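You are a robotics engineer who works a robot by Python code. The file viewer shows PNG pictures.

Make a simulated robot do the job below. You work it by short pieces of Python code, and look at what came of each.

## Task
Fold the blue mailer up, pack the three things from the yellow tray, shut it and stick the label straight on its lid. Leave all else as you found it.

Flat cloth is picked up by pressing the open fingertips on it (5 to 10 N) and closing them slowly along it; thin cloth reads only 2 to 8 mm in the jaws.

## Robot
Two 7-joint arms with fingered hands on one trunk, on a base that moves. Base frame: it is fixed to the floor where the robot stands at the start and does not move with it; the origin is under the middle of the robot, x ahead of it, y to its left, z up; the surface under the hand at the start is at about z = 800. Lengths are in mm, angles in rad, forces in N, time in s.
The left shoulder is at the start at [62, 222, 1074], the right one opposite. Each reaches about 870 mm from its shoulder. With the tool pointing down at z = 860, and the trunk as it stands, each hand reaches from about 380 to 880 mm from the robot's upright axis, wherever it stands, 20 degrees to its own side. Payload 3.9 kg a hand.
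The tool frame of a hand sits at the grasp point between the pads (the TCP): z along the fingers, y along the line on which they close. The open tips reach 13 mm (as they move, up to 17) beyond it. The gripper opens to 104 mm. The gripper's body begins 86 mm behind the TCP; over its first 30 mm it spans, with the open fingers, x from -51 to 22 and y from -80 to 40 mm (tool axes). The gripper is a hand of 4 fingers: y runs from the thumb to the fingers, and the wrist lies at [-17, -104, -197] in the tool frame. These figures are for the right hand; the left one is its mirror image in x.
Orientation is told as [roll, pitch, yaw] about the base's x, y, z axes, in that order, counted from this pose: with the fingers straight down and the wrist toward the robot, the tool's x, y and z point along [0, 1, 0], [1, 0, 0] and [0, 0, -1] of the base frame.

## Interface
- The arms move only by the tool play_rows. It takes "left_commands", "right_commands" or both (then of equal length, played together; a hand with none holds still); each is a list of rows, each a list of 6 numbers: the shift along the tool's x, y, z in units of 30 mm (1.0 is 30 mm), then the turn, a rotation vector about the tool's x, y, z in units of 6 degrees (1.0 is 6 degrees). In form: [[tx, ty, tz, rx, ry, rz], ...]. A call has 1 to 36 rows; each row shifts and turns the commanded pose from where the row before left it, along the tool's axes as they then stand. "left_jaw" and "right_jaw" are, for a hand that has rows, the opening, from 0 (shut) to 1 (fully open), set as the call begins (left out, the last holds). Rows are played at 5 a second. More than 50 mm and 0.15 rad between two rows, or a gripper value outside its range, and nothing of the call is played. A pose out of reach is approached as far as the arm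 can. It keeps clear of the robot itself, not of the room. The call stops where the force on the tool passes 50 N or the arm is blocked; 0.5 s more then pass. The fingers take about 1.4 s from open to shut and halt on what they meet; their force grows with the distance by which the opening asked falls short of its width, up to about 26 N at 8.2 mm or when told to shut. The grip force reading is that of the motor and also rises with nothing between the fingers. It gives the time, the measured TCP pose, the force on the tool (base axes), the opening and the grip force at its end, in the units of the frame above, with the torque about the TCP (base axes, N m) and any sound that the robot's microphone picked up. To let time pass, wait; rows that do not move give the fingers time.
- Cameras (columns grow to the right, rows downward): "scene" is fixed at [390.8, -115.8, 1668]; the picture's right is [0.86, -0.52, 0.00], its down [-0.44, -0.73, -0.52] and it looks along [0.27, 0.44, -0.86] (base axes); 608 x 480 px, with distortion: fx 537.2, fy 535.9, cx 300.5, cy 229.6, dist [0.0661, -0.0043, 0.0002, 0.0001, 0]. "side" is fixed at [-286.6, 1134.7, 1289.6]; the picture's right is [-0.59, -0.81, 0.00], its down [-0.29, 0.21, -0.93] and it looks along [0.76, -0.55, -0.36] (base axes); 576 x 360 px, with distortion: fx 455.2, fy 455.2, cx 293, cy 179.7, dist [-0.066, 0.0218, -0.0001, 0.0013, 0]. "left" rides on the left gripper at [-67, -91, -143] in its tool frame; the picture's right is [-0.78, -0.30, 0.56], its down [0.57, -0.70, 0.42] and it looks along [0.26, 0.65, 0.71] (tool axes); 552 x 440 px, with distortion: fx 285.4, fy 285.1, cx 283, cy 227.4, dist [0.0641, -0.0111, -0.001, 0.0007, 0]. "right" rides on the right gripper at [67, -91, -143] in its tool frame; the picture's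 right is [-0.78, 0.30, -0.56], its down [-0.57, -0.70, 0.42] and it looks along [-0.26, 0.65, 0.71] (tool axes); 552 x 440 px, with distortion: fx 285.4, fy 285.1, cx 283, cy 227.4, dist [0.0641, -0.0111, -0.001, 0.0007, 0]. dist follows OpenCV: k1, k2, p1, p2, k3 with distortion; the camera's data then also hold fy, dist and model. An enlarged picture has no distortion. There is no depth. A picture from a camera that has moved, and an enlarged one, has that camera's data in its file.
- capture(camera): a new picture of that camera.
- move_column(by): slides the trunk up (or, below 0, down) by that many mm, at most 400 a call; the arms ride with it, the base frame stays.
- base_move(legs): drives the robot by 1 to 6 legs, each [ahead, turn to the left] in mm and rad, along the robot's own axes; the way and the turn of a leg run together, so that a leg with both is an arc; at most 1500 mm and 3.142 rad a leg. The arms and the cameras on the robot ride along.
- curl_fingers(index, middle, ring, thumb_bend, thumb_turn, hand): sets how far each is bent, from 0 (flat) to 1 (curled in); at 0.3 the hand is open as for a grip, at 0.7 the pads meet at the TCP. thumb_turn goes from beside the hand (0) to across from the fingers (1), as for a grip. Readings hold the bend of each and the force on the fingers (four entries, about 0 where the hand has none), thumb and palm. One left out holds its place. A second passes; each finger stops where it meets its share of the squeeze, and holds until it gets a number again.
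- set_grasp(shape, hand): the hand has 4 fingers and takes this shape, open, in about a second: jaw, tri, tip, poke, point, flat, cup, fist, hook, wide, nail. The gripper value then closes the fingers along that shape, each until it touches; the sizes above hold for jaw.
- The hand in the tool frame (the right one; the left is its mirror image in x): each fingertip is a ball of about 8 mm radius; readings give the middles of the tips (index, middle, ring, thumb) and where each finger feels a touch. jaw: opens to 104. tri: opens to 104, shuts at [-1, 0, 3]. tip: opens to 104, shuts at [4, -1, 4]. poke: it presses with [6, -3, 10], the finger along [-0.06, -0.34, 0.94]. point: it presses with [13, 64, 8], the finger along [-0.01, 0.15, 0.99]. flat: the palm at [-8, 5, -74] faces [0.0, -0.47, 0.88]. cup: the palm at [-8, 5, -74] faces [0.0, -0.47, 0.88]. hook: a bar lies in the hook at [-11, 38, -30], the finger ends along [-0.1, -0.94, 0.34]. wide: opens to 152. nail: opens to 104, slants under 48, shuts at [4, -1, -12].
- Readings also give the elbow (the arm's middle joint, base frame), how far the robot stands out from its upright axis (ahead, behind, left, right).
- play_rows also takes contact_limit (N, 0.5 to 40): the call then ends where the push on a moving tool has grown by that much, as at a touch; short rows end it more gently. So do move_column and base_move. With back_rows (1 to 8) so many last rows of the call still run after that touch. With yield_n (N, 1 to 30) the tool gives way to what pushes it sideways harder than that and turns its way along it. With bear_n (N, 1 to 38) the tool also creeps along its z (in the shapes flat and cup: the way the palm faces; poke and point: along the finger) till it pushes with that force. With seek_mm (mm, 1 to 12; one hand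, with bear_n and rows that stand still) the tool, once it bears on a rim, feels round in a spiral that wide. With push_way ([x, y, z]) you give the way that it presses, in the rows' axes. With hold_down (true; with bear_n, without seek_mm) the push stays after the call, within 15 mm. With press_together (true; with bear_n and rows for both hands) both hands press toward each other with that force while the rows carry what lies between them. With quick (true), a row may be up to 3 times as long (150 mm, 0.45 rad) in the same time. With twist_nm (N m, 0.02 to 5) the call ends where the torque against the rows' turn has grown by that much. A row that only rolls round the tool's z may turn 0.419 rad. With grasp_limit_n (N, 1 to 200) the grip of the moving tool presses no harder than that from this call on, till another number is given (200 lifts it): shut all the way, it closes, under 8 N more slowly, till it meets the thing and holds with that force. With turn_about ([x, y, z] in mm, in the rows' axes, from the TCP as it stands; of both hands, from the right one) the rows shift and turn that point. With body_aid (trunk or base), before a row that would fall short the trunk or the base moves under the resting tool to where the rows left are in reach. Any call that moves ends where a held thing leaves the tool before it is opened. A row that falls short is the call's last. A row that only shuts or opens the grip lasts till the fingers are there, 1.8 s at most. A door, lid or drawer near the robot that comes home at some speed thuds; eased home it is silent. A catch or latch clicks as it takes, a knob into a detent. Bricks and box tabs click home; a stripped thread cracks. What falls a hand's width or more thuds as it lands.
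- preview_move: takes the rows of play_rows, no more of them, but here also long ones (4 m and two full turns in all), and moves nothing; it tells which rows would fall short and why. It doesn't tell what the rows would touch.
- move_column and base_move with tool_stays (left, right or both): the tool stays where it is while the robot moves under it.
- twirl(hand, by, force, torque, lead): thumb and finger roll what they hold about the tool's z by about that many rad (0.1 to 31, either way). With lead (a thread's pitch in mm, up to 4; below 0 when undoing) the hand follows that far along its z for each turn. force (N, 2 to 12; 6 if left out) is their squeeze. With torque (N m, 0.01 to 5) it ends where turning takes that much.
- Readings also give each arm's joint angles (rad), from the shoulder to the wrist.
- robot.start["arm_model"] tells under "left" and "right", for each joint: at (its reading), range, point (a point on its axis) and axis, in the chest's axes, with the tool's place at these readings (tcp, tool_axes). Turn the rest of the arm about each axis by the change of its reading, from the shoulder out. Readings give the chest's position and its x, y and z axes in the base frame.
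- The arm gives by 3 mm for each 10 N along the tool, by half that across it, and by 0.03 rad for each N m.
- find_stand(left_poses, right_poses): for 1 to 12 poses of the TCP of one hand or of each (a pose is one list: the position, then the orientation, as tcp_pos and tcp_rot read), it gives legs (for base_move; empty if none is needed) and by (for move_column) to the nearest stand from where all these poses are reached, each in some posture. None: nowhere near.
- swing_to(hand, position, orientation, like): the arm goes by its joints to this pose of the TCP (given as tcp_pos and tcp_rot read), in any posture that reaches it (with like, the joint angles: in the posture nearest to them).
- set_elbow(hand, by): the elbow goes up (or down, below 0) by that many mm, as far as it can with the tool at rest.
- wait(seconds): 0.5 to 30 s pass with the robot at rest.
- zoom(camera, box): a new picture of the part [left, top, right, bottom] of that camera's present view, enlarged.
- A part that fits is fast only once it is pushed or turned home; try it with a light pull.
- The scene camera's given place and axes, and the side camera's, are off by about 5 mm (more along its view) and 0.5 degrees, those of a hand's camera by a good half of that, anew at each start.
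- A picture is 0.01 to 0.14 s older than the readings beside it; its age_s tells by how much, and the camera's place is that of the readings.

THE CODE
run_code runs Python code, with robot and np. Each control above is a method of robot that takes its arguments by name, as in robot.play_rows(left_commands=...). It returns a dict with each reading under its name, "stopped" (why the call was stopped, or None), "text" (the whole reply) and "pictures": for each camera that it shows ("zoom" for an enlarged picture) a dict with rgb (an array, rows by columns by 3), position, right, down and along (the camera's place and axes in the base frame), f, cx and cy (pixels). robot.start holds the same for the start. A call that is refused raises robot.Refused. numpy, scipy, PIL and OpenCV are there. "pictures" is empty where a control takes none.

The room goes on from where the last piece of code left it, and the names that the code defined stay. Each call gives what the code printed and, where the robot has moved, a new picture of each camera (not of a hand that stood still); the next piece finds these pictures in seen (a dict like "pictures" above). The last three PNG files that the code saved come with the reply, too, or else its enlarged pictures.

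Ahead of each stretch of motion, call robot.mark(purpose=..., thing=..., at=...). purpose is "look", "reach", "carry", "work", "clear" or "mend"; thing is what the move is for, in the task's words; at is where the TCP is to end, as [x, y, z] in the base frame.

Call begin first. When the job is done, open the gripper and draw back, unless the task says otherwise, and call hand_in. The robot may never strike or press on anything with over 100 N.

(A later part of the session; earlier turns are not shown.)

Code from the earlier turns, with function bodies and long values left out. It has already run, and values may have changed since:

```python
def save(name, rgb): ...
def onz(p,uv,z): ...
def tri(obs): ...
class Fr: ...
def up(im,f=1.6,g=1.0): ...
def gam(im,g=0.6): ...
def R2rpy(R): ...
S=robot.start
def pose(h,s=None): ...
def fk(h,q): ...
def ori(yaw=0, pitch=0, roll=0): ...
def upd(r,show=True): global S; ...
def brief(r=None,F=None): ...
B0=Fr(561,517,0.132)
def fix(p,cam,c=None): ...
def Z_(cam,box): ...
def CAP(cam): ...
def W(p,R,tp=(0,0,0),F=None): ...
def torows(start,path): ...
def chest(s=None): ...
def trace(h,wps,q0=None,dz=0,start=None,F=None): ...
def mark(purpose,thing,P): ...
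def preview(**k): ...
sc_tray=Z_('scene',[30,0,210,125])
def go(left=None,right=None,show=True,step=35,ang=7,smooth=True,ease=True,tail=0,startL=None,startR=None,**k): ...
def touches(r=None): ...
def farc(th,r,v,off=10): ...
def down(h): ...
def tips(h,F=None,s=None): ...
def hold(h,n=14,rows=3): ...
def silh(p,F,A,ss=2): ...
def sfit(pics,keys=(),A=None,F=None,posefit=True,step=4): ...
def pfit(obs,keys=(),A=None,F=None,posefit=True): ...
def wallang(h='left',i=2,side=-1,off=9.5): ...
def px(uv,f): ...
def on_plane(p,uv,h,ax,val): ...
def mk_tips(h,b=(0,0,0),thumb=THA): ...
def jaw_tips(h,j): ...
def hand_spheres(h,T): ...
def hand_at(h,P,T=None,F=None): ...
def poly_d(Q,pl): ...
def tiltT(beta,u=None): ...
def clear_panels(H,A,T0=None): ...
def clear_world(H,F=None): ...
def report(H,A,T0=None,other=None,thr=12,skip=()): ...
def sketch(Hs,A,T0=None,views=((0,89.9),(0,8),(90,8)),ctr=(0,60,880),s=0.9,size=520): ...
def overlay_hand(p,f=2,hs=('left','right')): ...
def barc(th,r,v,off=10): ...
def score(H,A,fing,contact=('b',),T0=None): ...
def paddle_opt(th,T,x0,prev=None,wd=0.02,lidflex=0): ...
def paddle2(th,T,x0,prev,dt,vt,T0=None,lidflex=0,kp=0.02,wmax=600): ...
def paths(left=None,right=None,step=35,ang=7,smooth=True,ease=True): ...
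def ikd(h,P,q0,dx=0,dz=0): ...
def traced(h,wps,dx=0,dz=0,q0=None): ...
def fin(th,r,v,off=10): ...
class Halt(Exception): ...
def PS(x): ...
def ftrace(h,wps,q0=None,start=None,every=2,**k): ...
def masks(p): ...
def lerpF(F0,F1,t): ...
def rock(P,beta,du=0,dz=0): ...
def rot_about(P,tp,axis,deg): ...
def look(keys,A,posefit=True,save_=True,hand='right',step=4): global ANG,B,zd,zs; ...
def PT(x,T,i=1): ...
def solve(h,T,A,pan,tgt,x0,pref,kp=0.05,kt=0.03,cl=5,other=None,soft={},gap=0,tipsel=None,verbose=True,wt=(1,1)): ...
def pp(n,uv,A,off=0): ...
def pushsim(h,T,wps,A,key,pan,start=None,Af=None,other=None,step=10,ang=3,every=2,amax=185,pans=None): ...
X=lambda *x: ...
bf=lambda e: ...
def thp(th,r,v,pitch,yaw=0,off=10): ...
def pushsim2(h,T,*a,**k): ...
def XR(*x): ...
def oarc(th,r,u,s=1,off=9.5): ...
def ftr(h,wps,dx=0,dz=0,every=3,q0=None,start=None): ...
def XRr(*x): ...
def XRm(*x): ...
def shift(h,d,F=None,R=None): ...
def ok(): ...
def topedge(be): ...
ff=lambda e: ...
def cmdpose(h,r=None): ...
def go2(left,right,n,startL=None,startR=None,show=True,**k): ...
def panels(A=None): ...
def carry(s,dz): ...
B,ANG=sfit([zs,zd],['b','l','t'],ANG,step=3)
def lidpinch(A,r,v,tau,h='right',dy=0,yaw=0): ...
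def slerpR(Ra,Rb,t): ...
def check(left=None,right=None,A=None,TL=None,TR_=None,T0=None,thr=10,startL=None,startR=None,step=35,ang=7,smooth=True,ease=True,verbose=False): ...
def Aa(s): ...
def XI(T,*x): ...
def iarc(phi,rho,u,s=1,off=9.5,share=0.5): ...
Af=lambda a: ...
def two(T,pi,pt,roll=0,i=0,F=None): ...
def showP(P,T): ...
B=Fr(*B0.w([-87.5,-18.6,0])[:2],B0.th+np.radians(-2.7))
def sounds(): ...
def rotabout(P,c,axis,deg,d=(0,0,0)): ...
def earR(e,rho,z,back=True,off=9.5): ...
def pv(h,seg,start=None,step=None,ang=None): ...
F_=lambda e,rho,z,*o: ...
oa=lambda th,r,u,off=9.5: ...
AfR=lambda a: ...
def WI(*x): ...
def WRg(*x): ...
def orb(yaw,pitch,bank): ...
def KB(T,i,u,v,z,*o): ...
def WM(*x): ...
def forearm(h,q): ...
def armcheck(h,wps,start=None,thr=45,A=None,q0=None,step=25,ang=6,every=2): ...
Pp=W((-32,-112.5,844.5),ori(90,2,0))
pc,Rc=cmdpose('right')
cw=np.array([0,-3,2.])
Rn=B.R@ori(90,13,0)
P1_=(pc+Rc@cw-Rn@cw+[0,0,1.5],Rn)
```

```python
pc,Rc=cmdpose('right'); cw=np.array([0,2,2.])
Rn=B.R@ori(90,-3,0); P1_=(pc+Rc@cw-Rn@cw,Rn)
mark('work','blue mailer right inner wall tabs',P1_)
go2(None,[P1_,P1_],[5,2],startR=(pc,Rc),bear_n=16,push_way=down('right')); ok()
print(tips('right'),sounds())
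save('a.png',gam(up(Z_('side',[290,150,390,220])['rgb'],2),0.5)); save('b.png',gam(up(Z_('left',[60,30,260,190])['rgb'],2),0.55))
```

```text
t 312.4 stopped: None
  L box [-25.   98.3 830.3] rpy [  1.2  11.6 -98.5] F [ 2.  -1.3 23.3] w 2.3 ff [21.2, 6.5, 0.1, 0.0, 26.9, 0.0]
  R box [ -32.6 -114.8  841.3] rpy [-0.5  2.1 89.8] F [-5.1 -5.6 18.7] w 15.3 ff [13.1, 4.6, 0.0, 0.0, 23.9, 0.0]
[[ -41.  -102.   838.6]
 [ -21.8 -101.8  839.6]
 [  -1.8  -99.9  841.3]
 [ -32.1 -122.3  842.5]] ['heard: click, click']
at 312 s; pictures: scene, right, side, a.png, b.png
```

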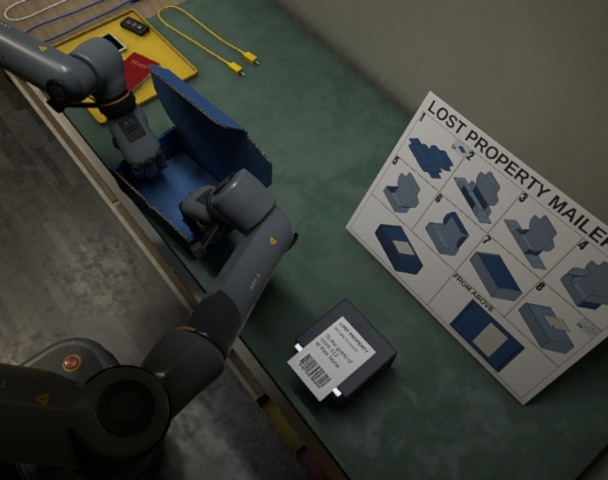

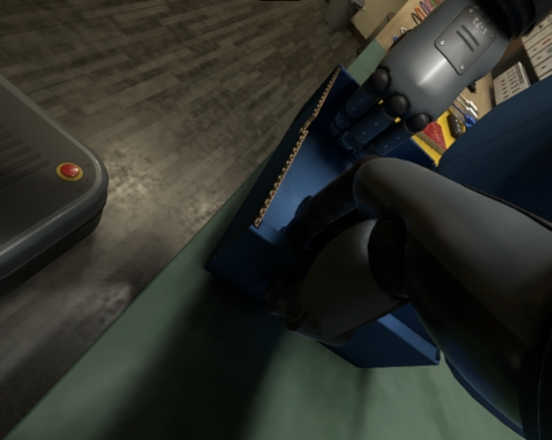

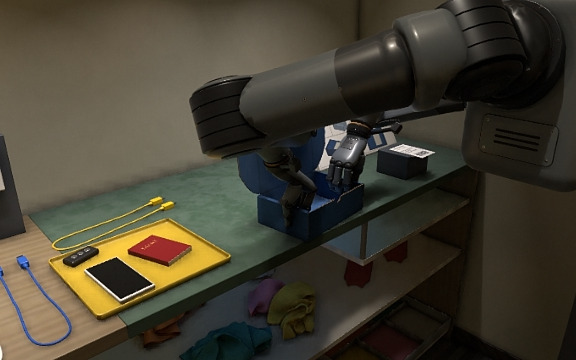

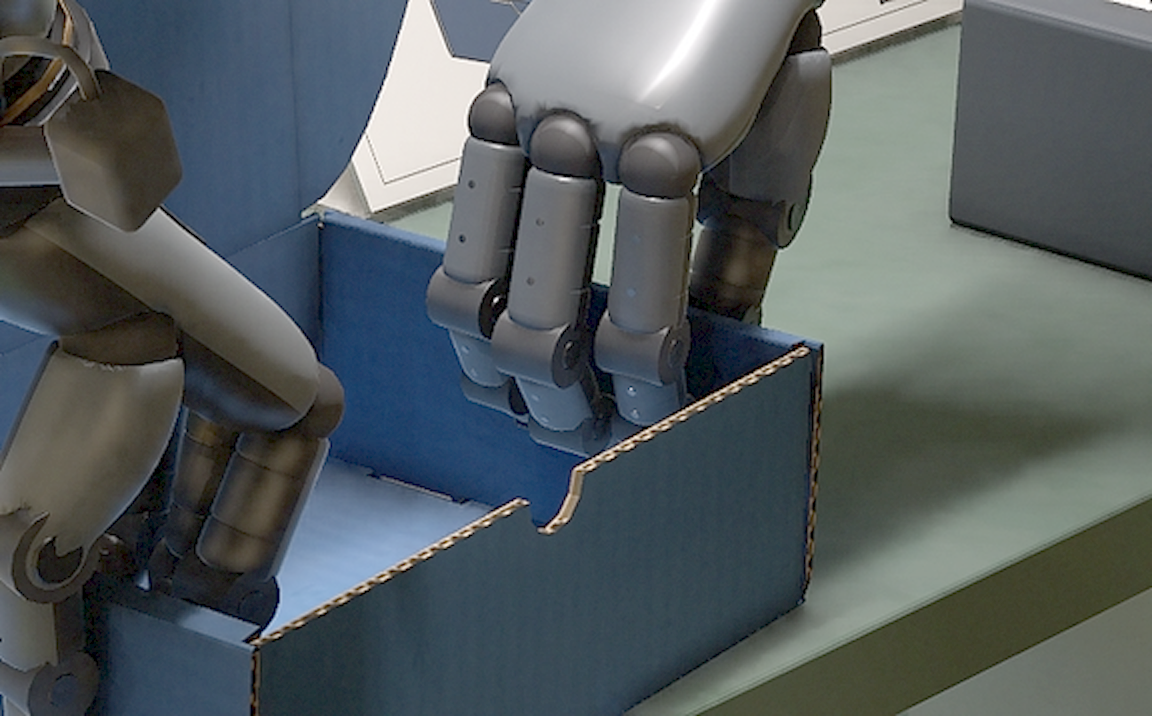

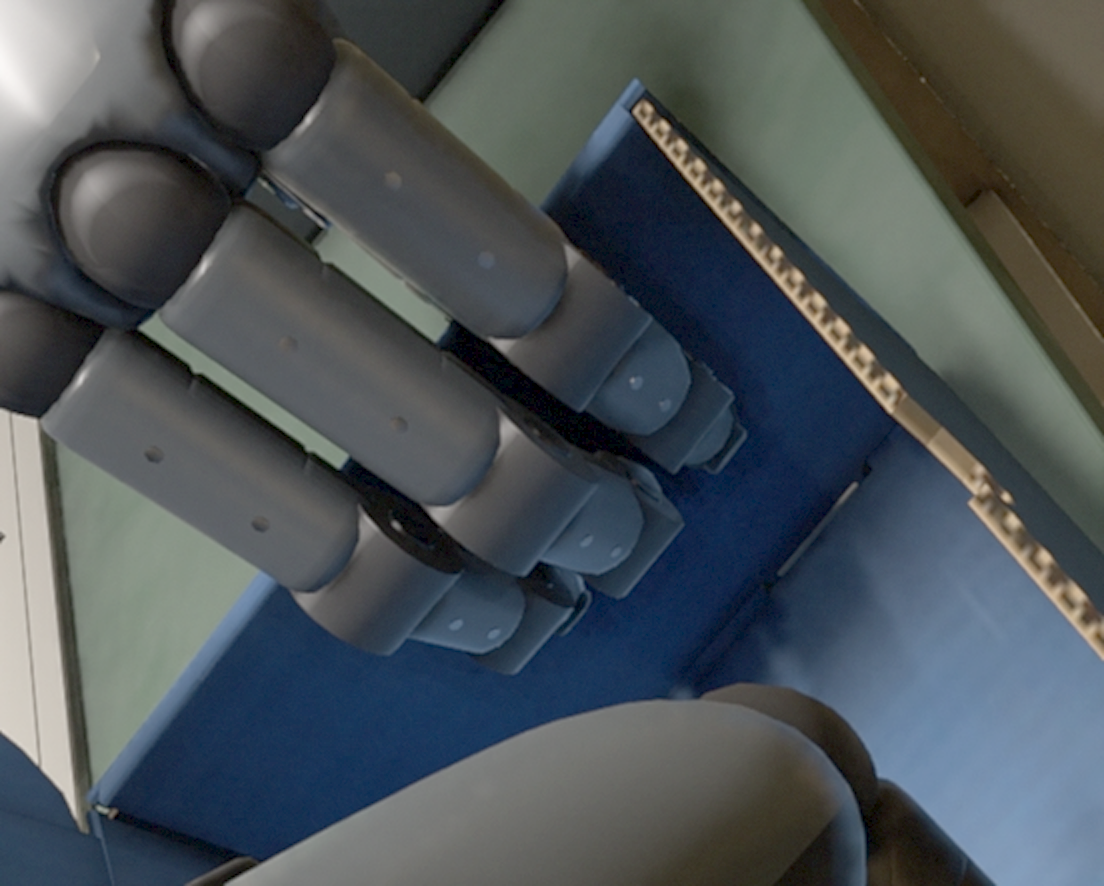

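```python
ANG.update(oR=90,rR=90,iR=90,f=90.5,efR=90,ebR=90,efL=90,ebL=90)
look(['l'],ANG,step=2,save_=False)
Bn=Fr(*B0.w([-35,-6,0])[:2],B0.th)
def carry(P,F0,F1,dz=0): return F1.w(F0.l(P[0])+[0,0,dz]), F1.R@F0.R.T@P[1]
PL,PR=pose('left'),pose('right'); Bm=Fr(*((B.o+Bn.o)/2)[:2],(B.th+Bn.th)/2)
wl=[carry(PL,B,B,1.5),carry(PL,B,Bm,2),carry(PL,B,Bn,1.5)]; wr=[carry(PR,B,B,0.5),carry(PR,B,Bm,1),carry(PR,B,Bn,0.5)]
r=go2(wl,wr,[2,3,3],startL=cmdpose('left'),startR=cmdpose('right'),dry=True)
assert 'every row' in r['text']
mark('carry','blue mailer',wl[-1])
go2(wl,wr,[2,3,3],startL=cmdpose('left'),startR=cmdpose('right')); ok()
B=Bn; look(['l'],ANG,step=2); brief(); print(sounds())
```

```text
pose in B0 [-57.2 -11.4] 5.70 deg {'l': np.float64(-2.0)} cost 907 -> 568
every row is in reach
left fingertips at the last pose, as now bent (base frame): [[475.0, 603.0, 822.0], [493.0, 605.0, 824.0], [512.0, 602.0, 827.0], [481.0, 623.0, 827.0]]
right fingertips at the last pose, as now bent (base frame): [[500.0, 401.0, 835.0], [518.0, 404.0, 835.0], [538.0, 410.0, 838.0], [511.0, 383.0, 838.0]]
t 314.5 stopped: None
  L box [  2.2 108.2 831.8] rpy [   0.5   11.4 -103.4] F [-4.5 -0.1 11.7] w 2.5 ff [20.0, 5.5, 0.0, 0.0, 25.5, 0.0]
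  R box [ -21.2 -104.7  842.7] rpy [-0.2  2.1 85.1] F [-2.2 -1.5  7.8] w 12.8 ff [12.6, 5.7, 1.1, 0.0, 21.3, 0.1]
pose in B0 [-37.7  -5. ] 1.29 deg {'l': np.float64(-1.8)} cost 811 -> 467
t 314.5 stopped: None
  L box [-25.8 102.1 831.8] rpy [  0.5  11.4 -99. ] F [-4.4 -0.5 11.7] w 2.5 ff [20.0, 5.5, 0.0, 0.0, 25.5, 0.0]
  R box [ -32.7 -112.   842.7] rpy [-0.2  2.1 89.5] F [-2.1 -1.7  7.8] w 12.8 ff [12.6, 5.7, 1.1, 0.0, 21.3, 0.1]
[]
at 314 s; pictures: scene, right, left, side, a.png, b.png, c.png
```

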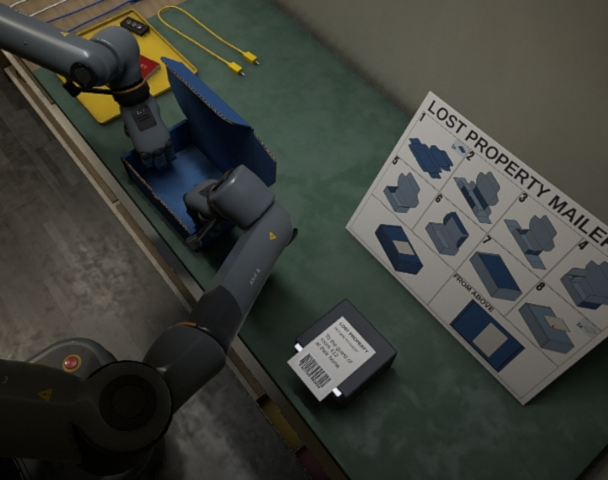

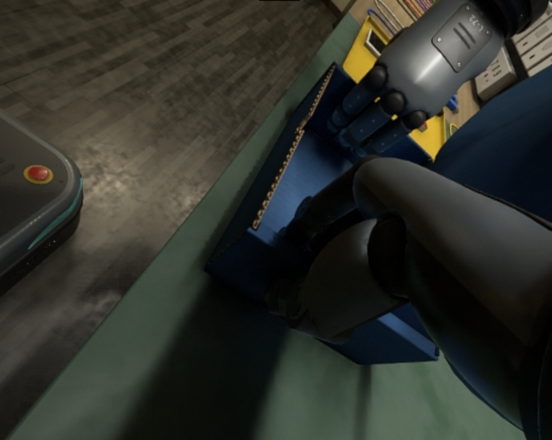

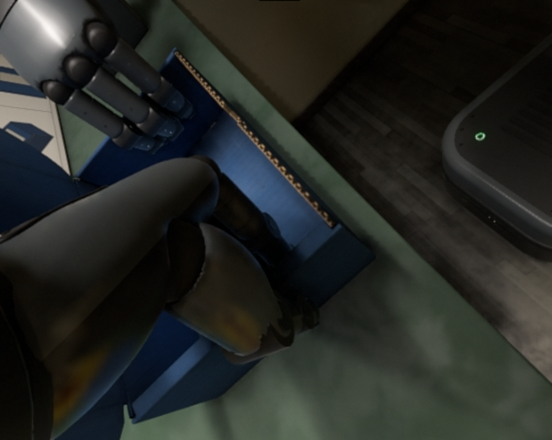

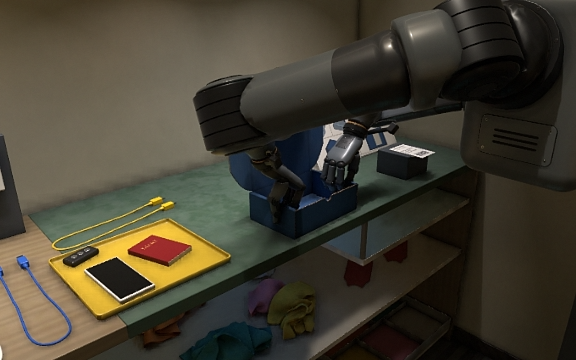

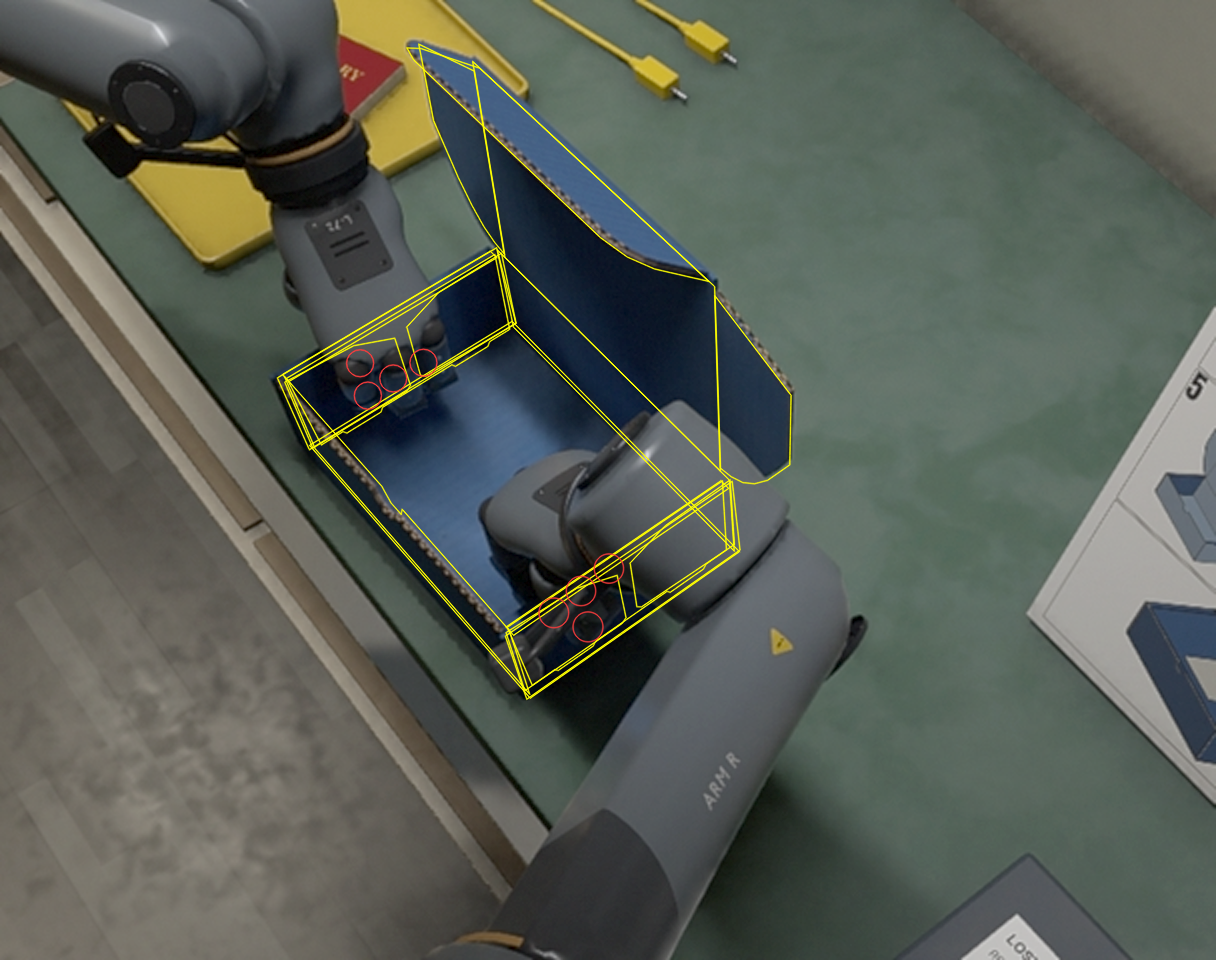

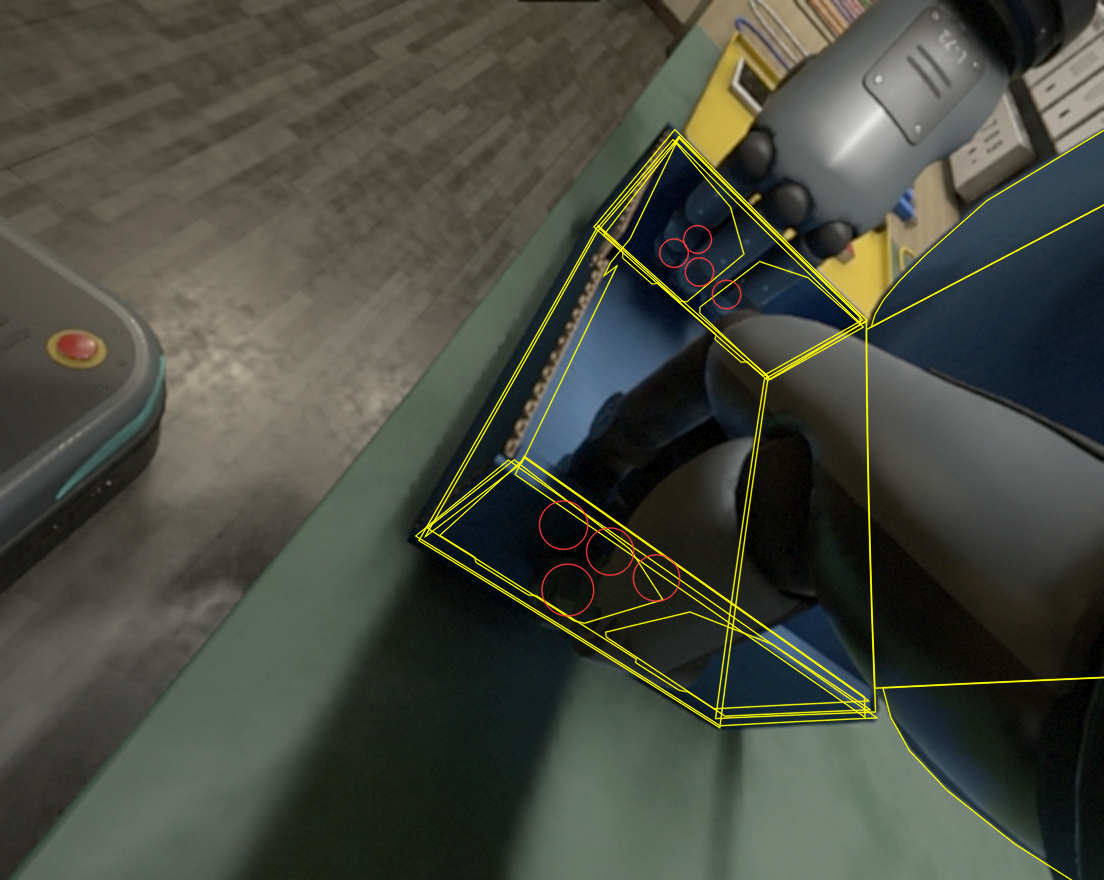

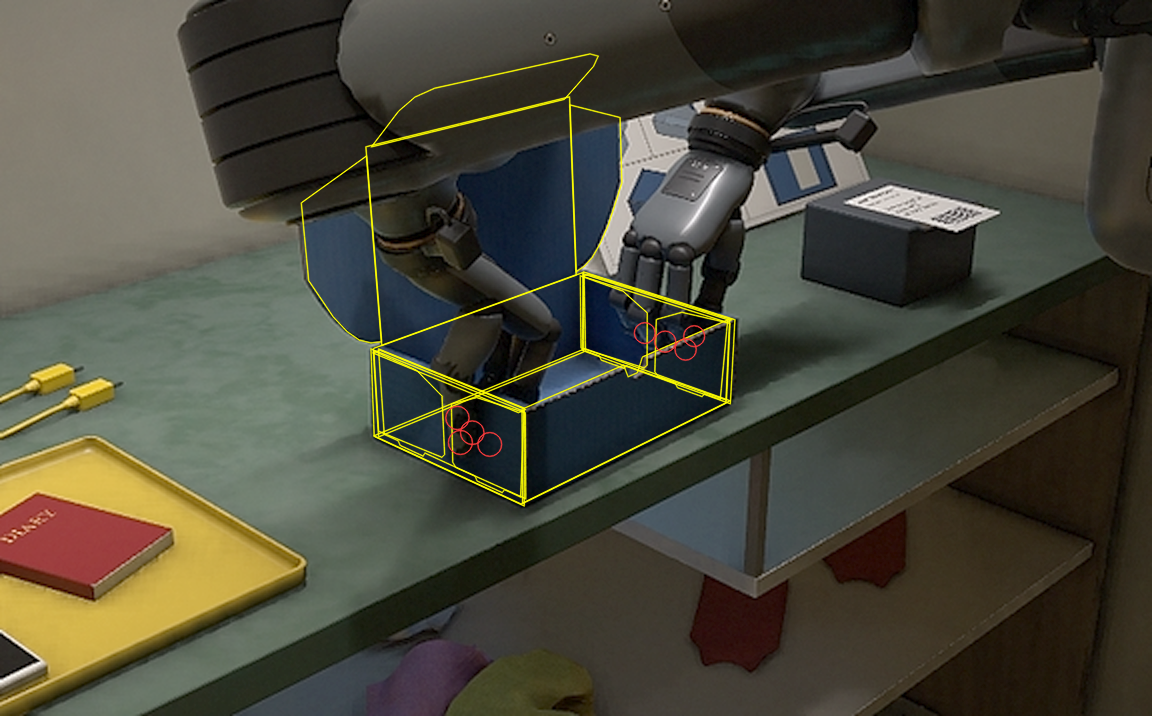

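```python
sd_t=Z_('side',[55,220,205,314])
print(sc_tray['rgb'].shape, sd_t['rgb'].shape, sc_tray['f'], sd_t['f'])
save('a.png',gam(up(sc_tray['rgb'],2),0.7)); save('b.png',gam(up(sd_t['rgb'],2),0.7))
```

```text
(480, 608, 3) (358, 576, 3) 1851.4 1681.0
at 314 s; pictures: a.png, b.png
```

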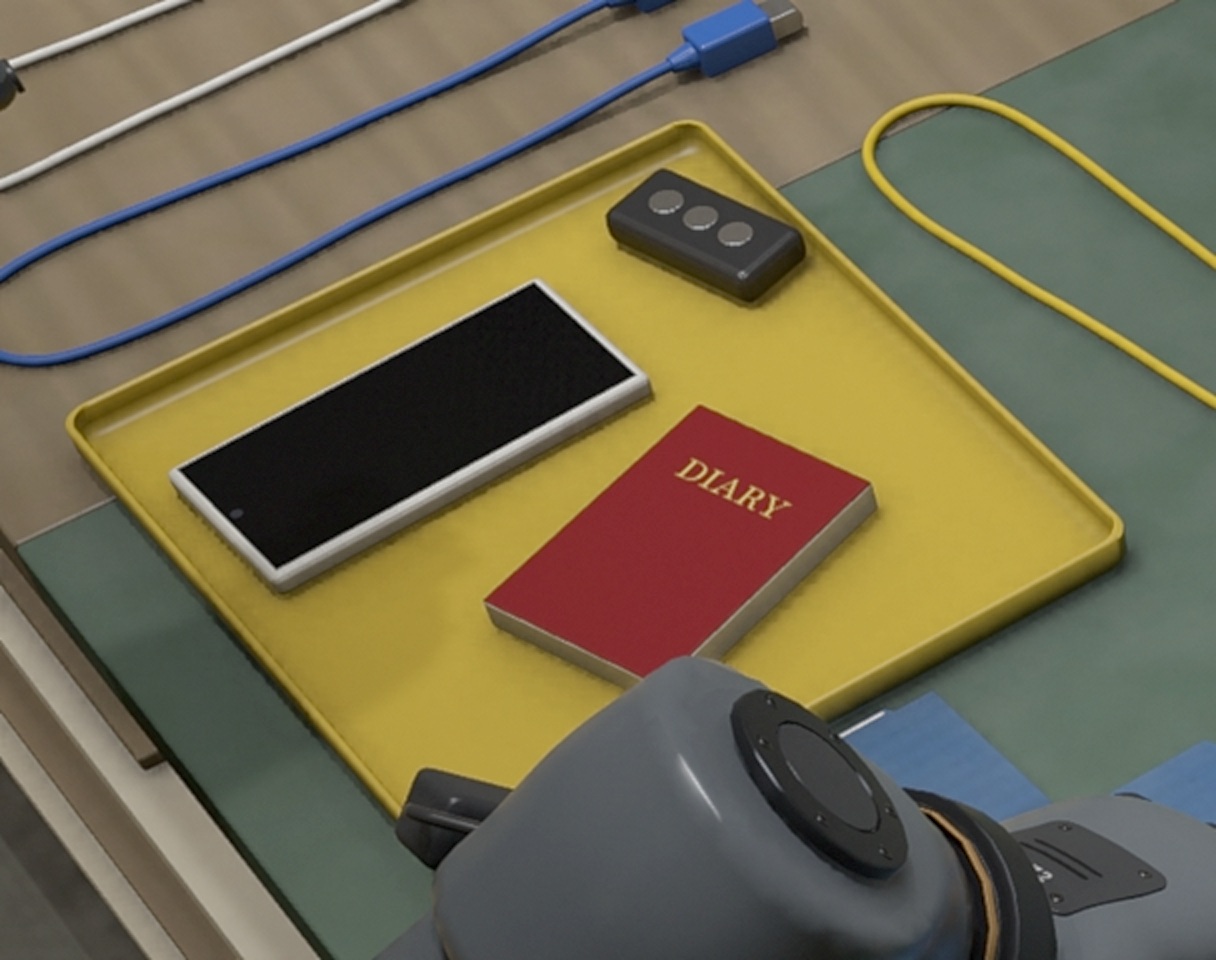

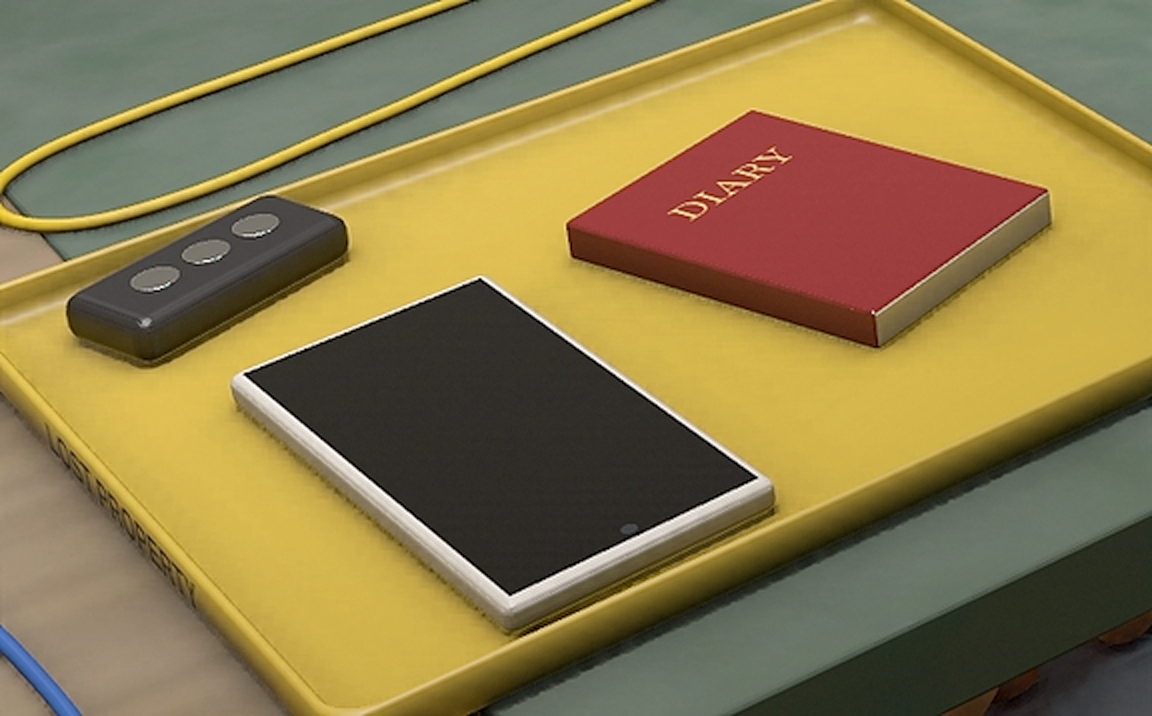

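```python
sct=sc_tray if abs(np.array(sc_tray['position'])-np.array(CAP('scene')['position'])).max()<1e-6 else fix(dict(sc_tray),'scene')
print(sc_tray['position'],CAP('scene')['position'])
def T2(a,b):
    X,e=tri([(sct,(np.array(a)+.5)/2-.5),(sd_t,(np.array(b)+.5)/2-.5)]); return B0.l(X),e
pts={'ph_fl':((178,469),(511,596)),'ph_fr':((277,568),(758,478)),'ph_br':((636,375),(481,279)),'ph_bl':((536,282),(243,376)),
'di_fl':((485,601),(874,314)),'di_bl':((699,405),(567,224)),'di_br':((870,484),(752,110)),'di_flb':((489,622),(877,346)),
'fo1':((666,201),(155,279)),'fo2':((700,216),(206,252)),'fo3':((735,233),(255,225))}
Q={}
for k,(a,b) in pts.items(): Q[k],e=T2(a,b); print(k,np.round(Q[k],1),e)
for nm,uv in [('di_fr',(1048,189)),]: Q[nm]=B0.l(onz(sd_t,(np.array(uv)+.5)/2-.5,Q['di_fl'][2])); print(nm,np.round(Q[nm],1))
for nm,uv,z in [('ph bottom fl',(511,632),None),('ph bottom fr',(775,512),None)]:
    print(nm,[np.round(B0.l(onz(sd_t,(np.array(uv)+.5)/2-.5,z)),1) for z in(803,805)])
for uv in [(67,300),(145,325),(346,222),(270,196)]: print('fob top',np.round(B0.l(onz(sd_t,(np.array(uv)+.5)/2-.5,Q['fo2'][2]-3)),1))
for uv in [(608,213),(662,170),(804,238),(745,278)]: print('fob top sc',np.round(B0.l(onz(sct,(np.array(uv)+.5)/2-.5,Q['fo2'][2]-3)),1))
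```

```text
[ 386.129 -124.188 1678.071] [ 386.129 -124.188 1678.071]
ph_fl [-75.9 490.8 813.2] [0.0, 0.0]
ph_fr [-72.5 426.8 813.5] [0.2, 0.2]
ph_br [ 65.7 433.6 813.3] [0.1, 0.1]
ph_bl [ 63.2 497.9 812.6] [0.1, 0.1]
di_fl [-27.5 368.6 815. ] [0.1, 0.1]
di_bl [ 74.  404.9 815.2] [0.1, 0.1]
di_br [ 98.4 335.6 815.4] [0.4, 0.4]
di_flb [-28.7 369.4 806.1] [0.1, 0.1]
fo1 [117.4 499.  818.6] [0.0, 0.0]
fo2 [122.3 484.  818.8] [0.2, 0.2]
fo3 [127.3 468.8 818.8] [0.1, 0.1]
di_fr [ -2.2 298.9 815. ]
ph bottom fl [array([-74.6, 491.6, 803. ]), array([-77.4, 492.6, 805. ])]
ph bottom fr [array([-74.1, 424.2, 803. ]), array([-76.9, 425.5, 805. ])]
fob top [128.  518.3 815.8]
fob top [100.5 508.2 815.8]
fob top [117.  448.5 815.8]
fob top [146.5 457.7 815.8]
fob top sc [ 99.6 510.  815.8]
fob top sc [126.1 518.1 815.8]
fob top sc [145.8 454.7 815.8]
fob top sc [119.  449.8 815.8]
at 314 s; pictures: none, as the robot has not moved
```

```python
z1=Z_('scene',[105,0,206,80]); z2=Z_('side',[45,235,141,295])
save('a.png',gam(up(z1['rgb'],2),0.7)); save('b.png',gam(up(z2['rgb'],2),0.7))
for uv in [(690,122),(1120,528),(70,422)]:
    print([np.round(B0.l(onz(sct,(np.array(uv)+.5)/2-.5,z)),1) for z in (812,816,820)])
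c,A=chest(); print('shoulder',np.round(B0.l(fk('left',S['left_joint angles'])[2][2]@A.T+c)), 'base',np.round(B0.l([*S['robot x, y, heading'][:2],0])))
def P6(P): return [float(x) for x in np.r_[P[0],R2rpy(P[1])]]
for nm,p,o in [('phone+',(-5,462,815),(93,0,0)),('phone-',(-5,462,815),(-87,0,0)),('diary+',(35.7,352,815),(110,0,0)),('diary-',(35.7,352,815),(-70,0,0)),('fob len',(122,484,815),(108,0,0)),('fob wid',(117,501,815),(18,12,0))]:
    P=W(p,ori(*o),F=B0); up_=(P[0]+[0,0,90],P[1]); print(nm,end=' ')
    mid=W((-20,260,960),ori((o[0]-99)/2,0,0),F=B0)
    pv('left',[(pose('left')[0]+[0,0,70],pose('left')[1]),mid,up_,P])
```

```text
[array([149.1, 539.7, 812. ]), array([147.2, 534.4, 816. ]), array([145.3, 529.1, 820. ])]
[array([152.3, 268.2, 812. ]), array([150.3, 264.2, 816. ]), array([148.4, 260.2, 820. ])]
[array([-93.3, 536.5, 812. ]), array([-94.1, 531.3, 816. ]), array([-94.9, 526. , 820. ])]
shoulder [-448.  278. 1218.] base [-604.    2.    0.]
phone+ 4 every row is in reach
phone- 4 left hand would fall short: row 4 (row 4: the arm is stretched; short by 68.0 mm and 0.0 rad; the last pose is in reach with the trunk moved by -100.0 mm; with body_aid the robot looks for a place from which the rows are in reach)
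diary+ 4 every row is in reach
diary- 4 every row is in reach
fob len 4 left hand would fall short: row 3, 4 (row 3: the arm is stretched; short by 29.0 mm and 0.192 rad; no clear posture reaches the last pose from here; it does with the base 100.0 mm ahead and 0.0 to the left and the trunk moved by -
fob wid 4 every row is in reach
at 314 s; pictures: scene, side, a.png, b.png
```

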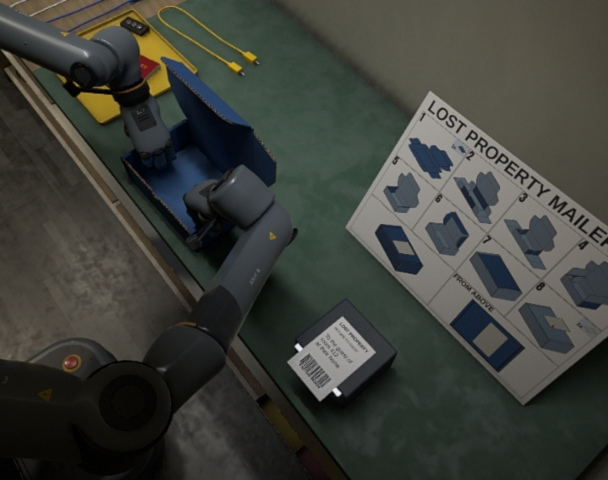

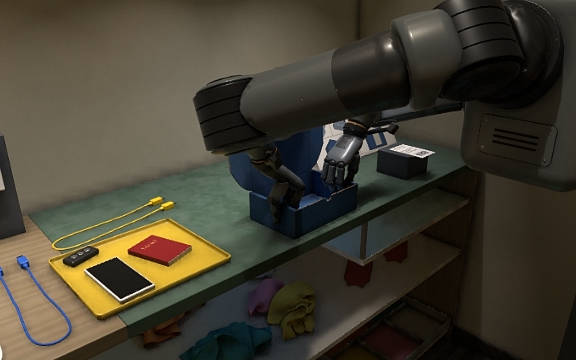

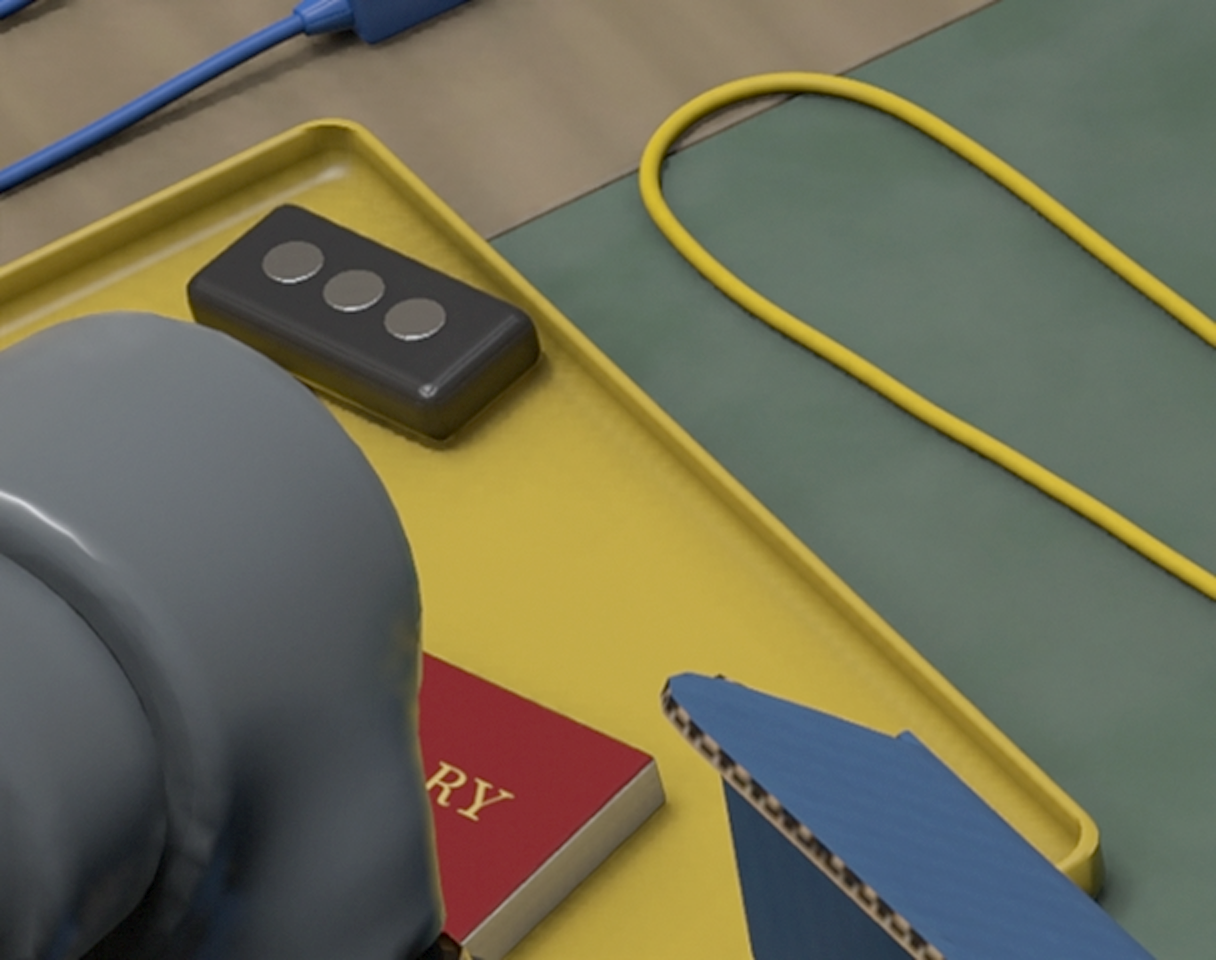

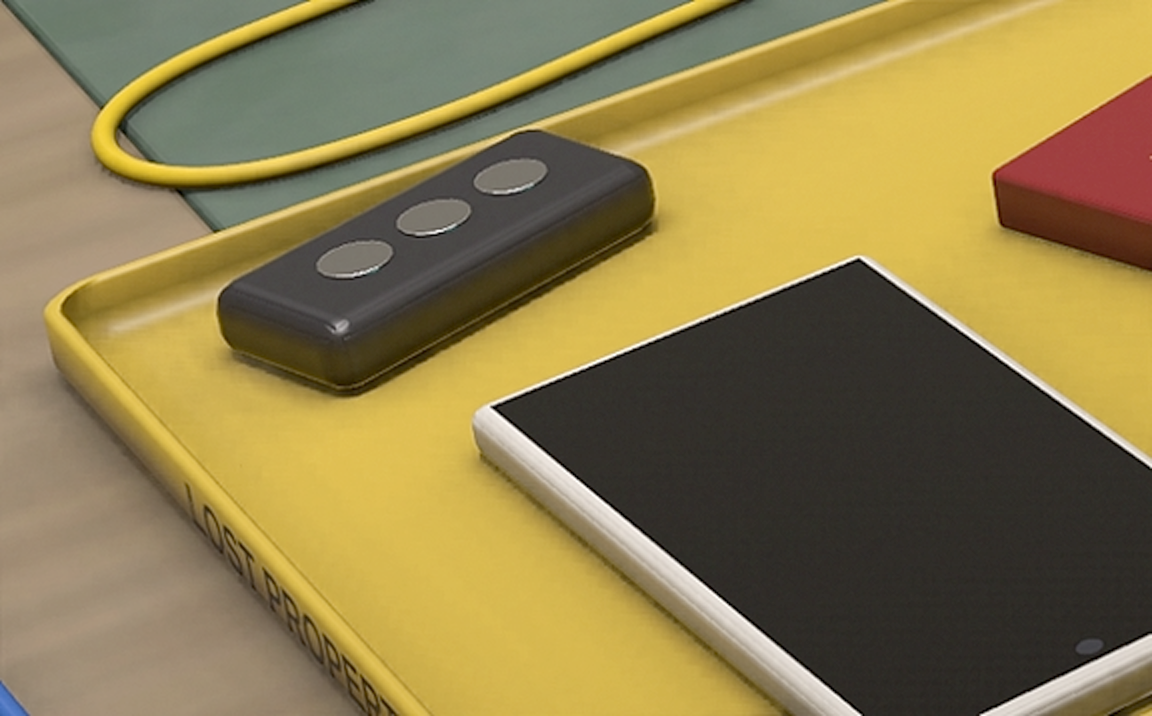

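```python
import inspect
print([m for m in dir(B) if not m.startswith('__')])
brief()
sc=CAP('scene'); sd=CAP('side'); cl=CAP('left')
save('a.png',gam(up(sc['rgb'],2),0.8)); save('b.png',gam(up(sd['rgb'],2),0.8)); save('c.png',gam(up(cl['rgb'],2),0.8))
```

```text
['R', 'l', 'o', 'th', 'v', 'w']
t 314.5 stopped: None
  L box [-25.8 102.1 831.8] rpy [  0.5  11.4 -99. ] F [-4.4 -0.5 11.7] w 2.5 ff [20.0, 5.5, 0.0, 0.0, 25.5, 0.0]
  R box [ -32.7 -112.   842.7] rpy [-0.2  2.1 89.5] F [-2.1 -1.7  7.8] w 12.8 ff [12.6, 5.7, 1.1, 0.0, 21.3, 0.1]
at 314 s; pictures: a.png, b.png, c.png
```

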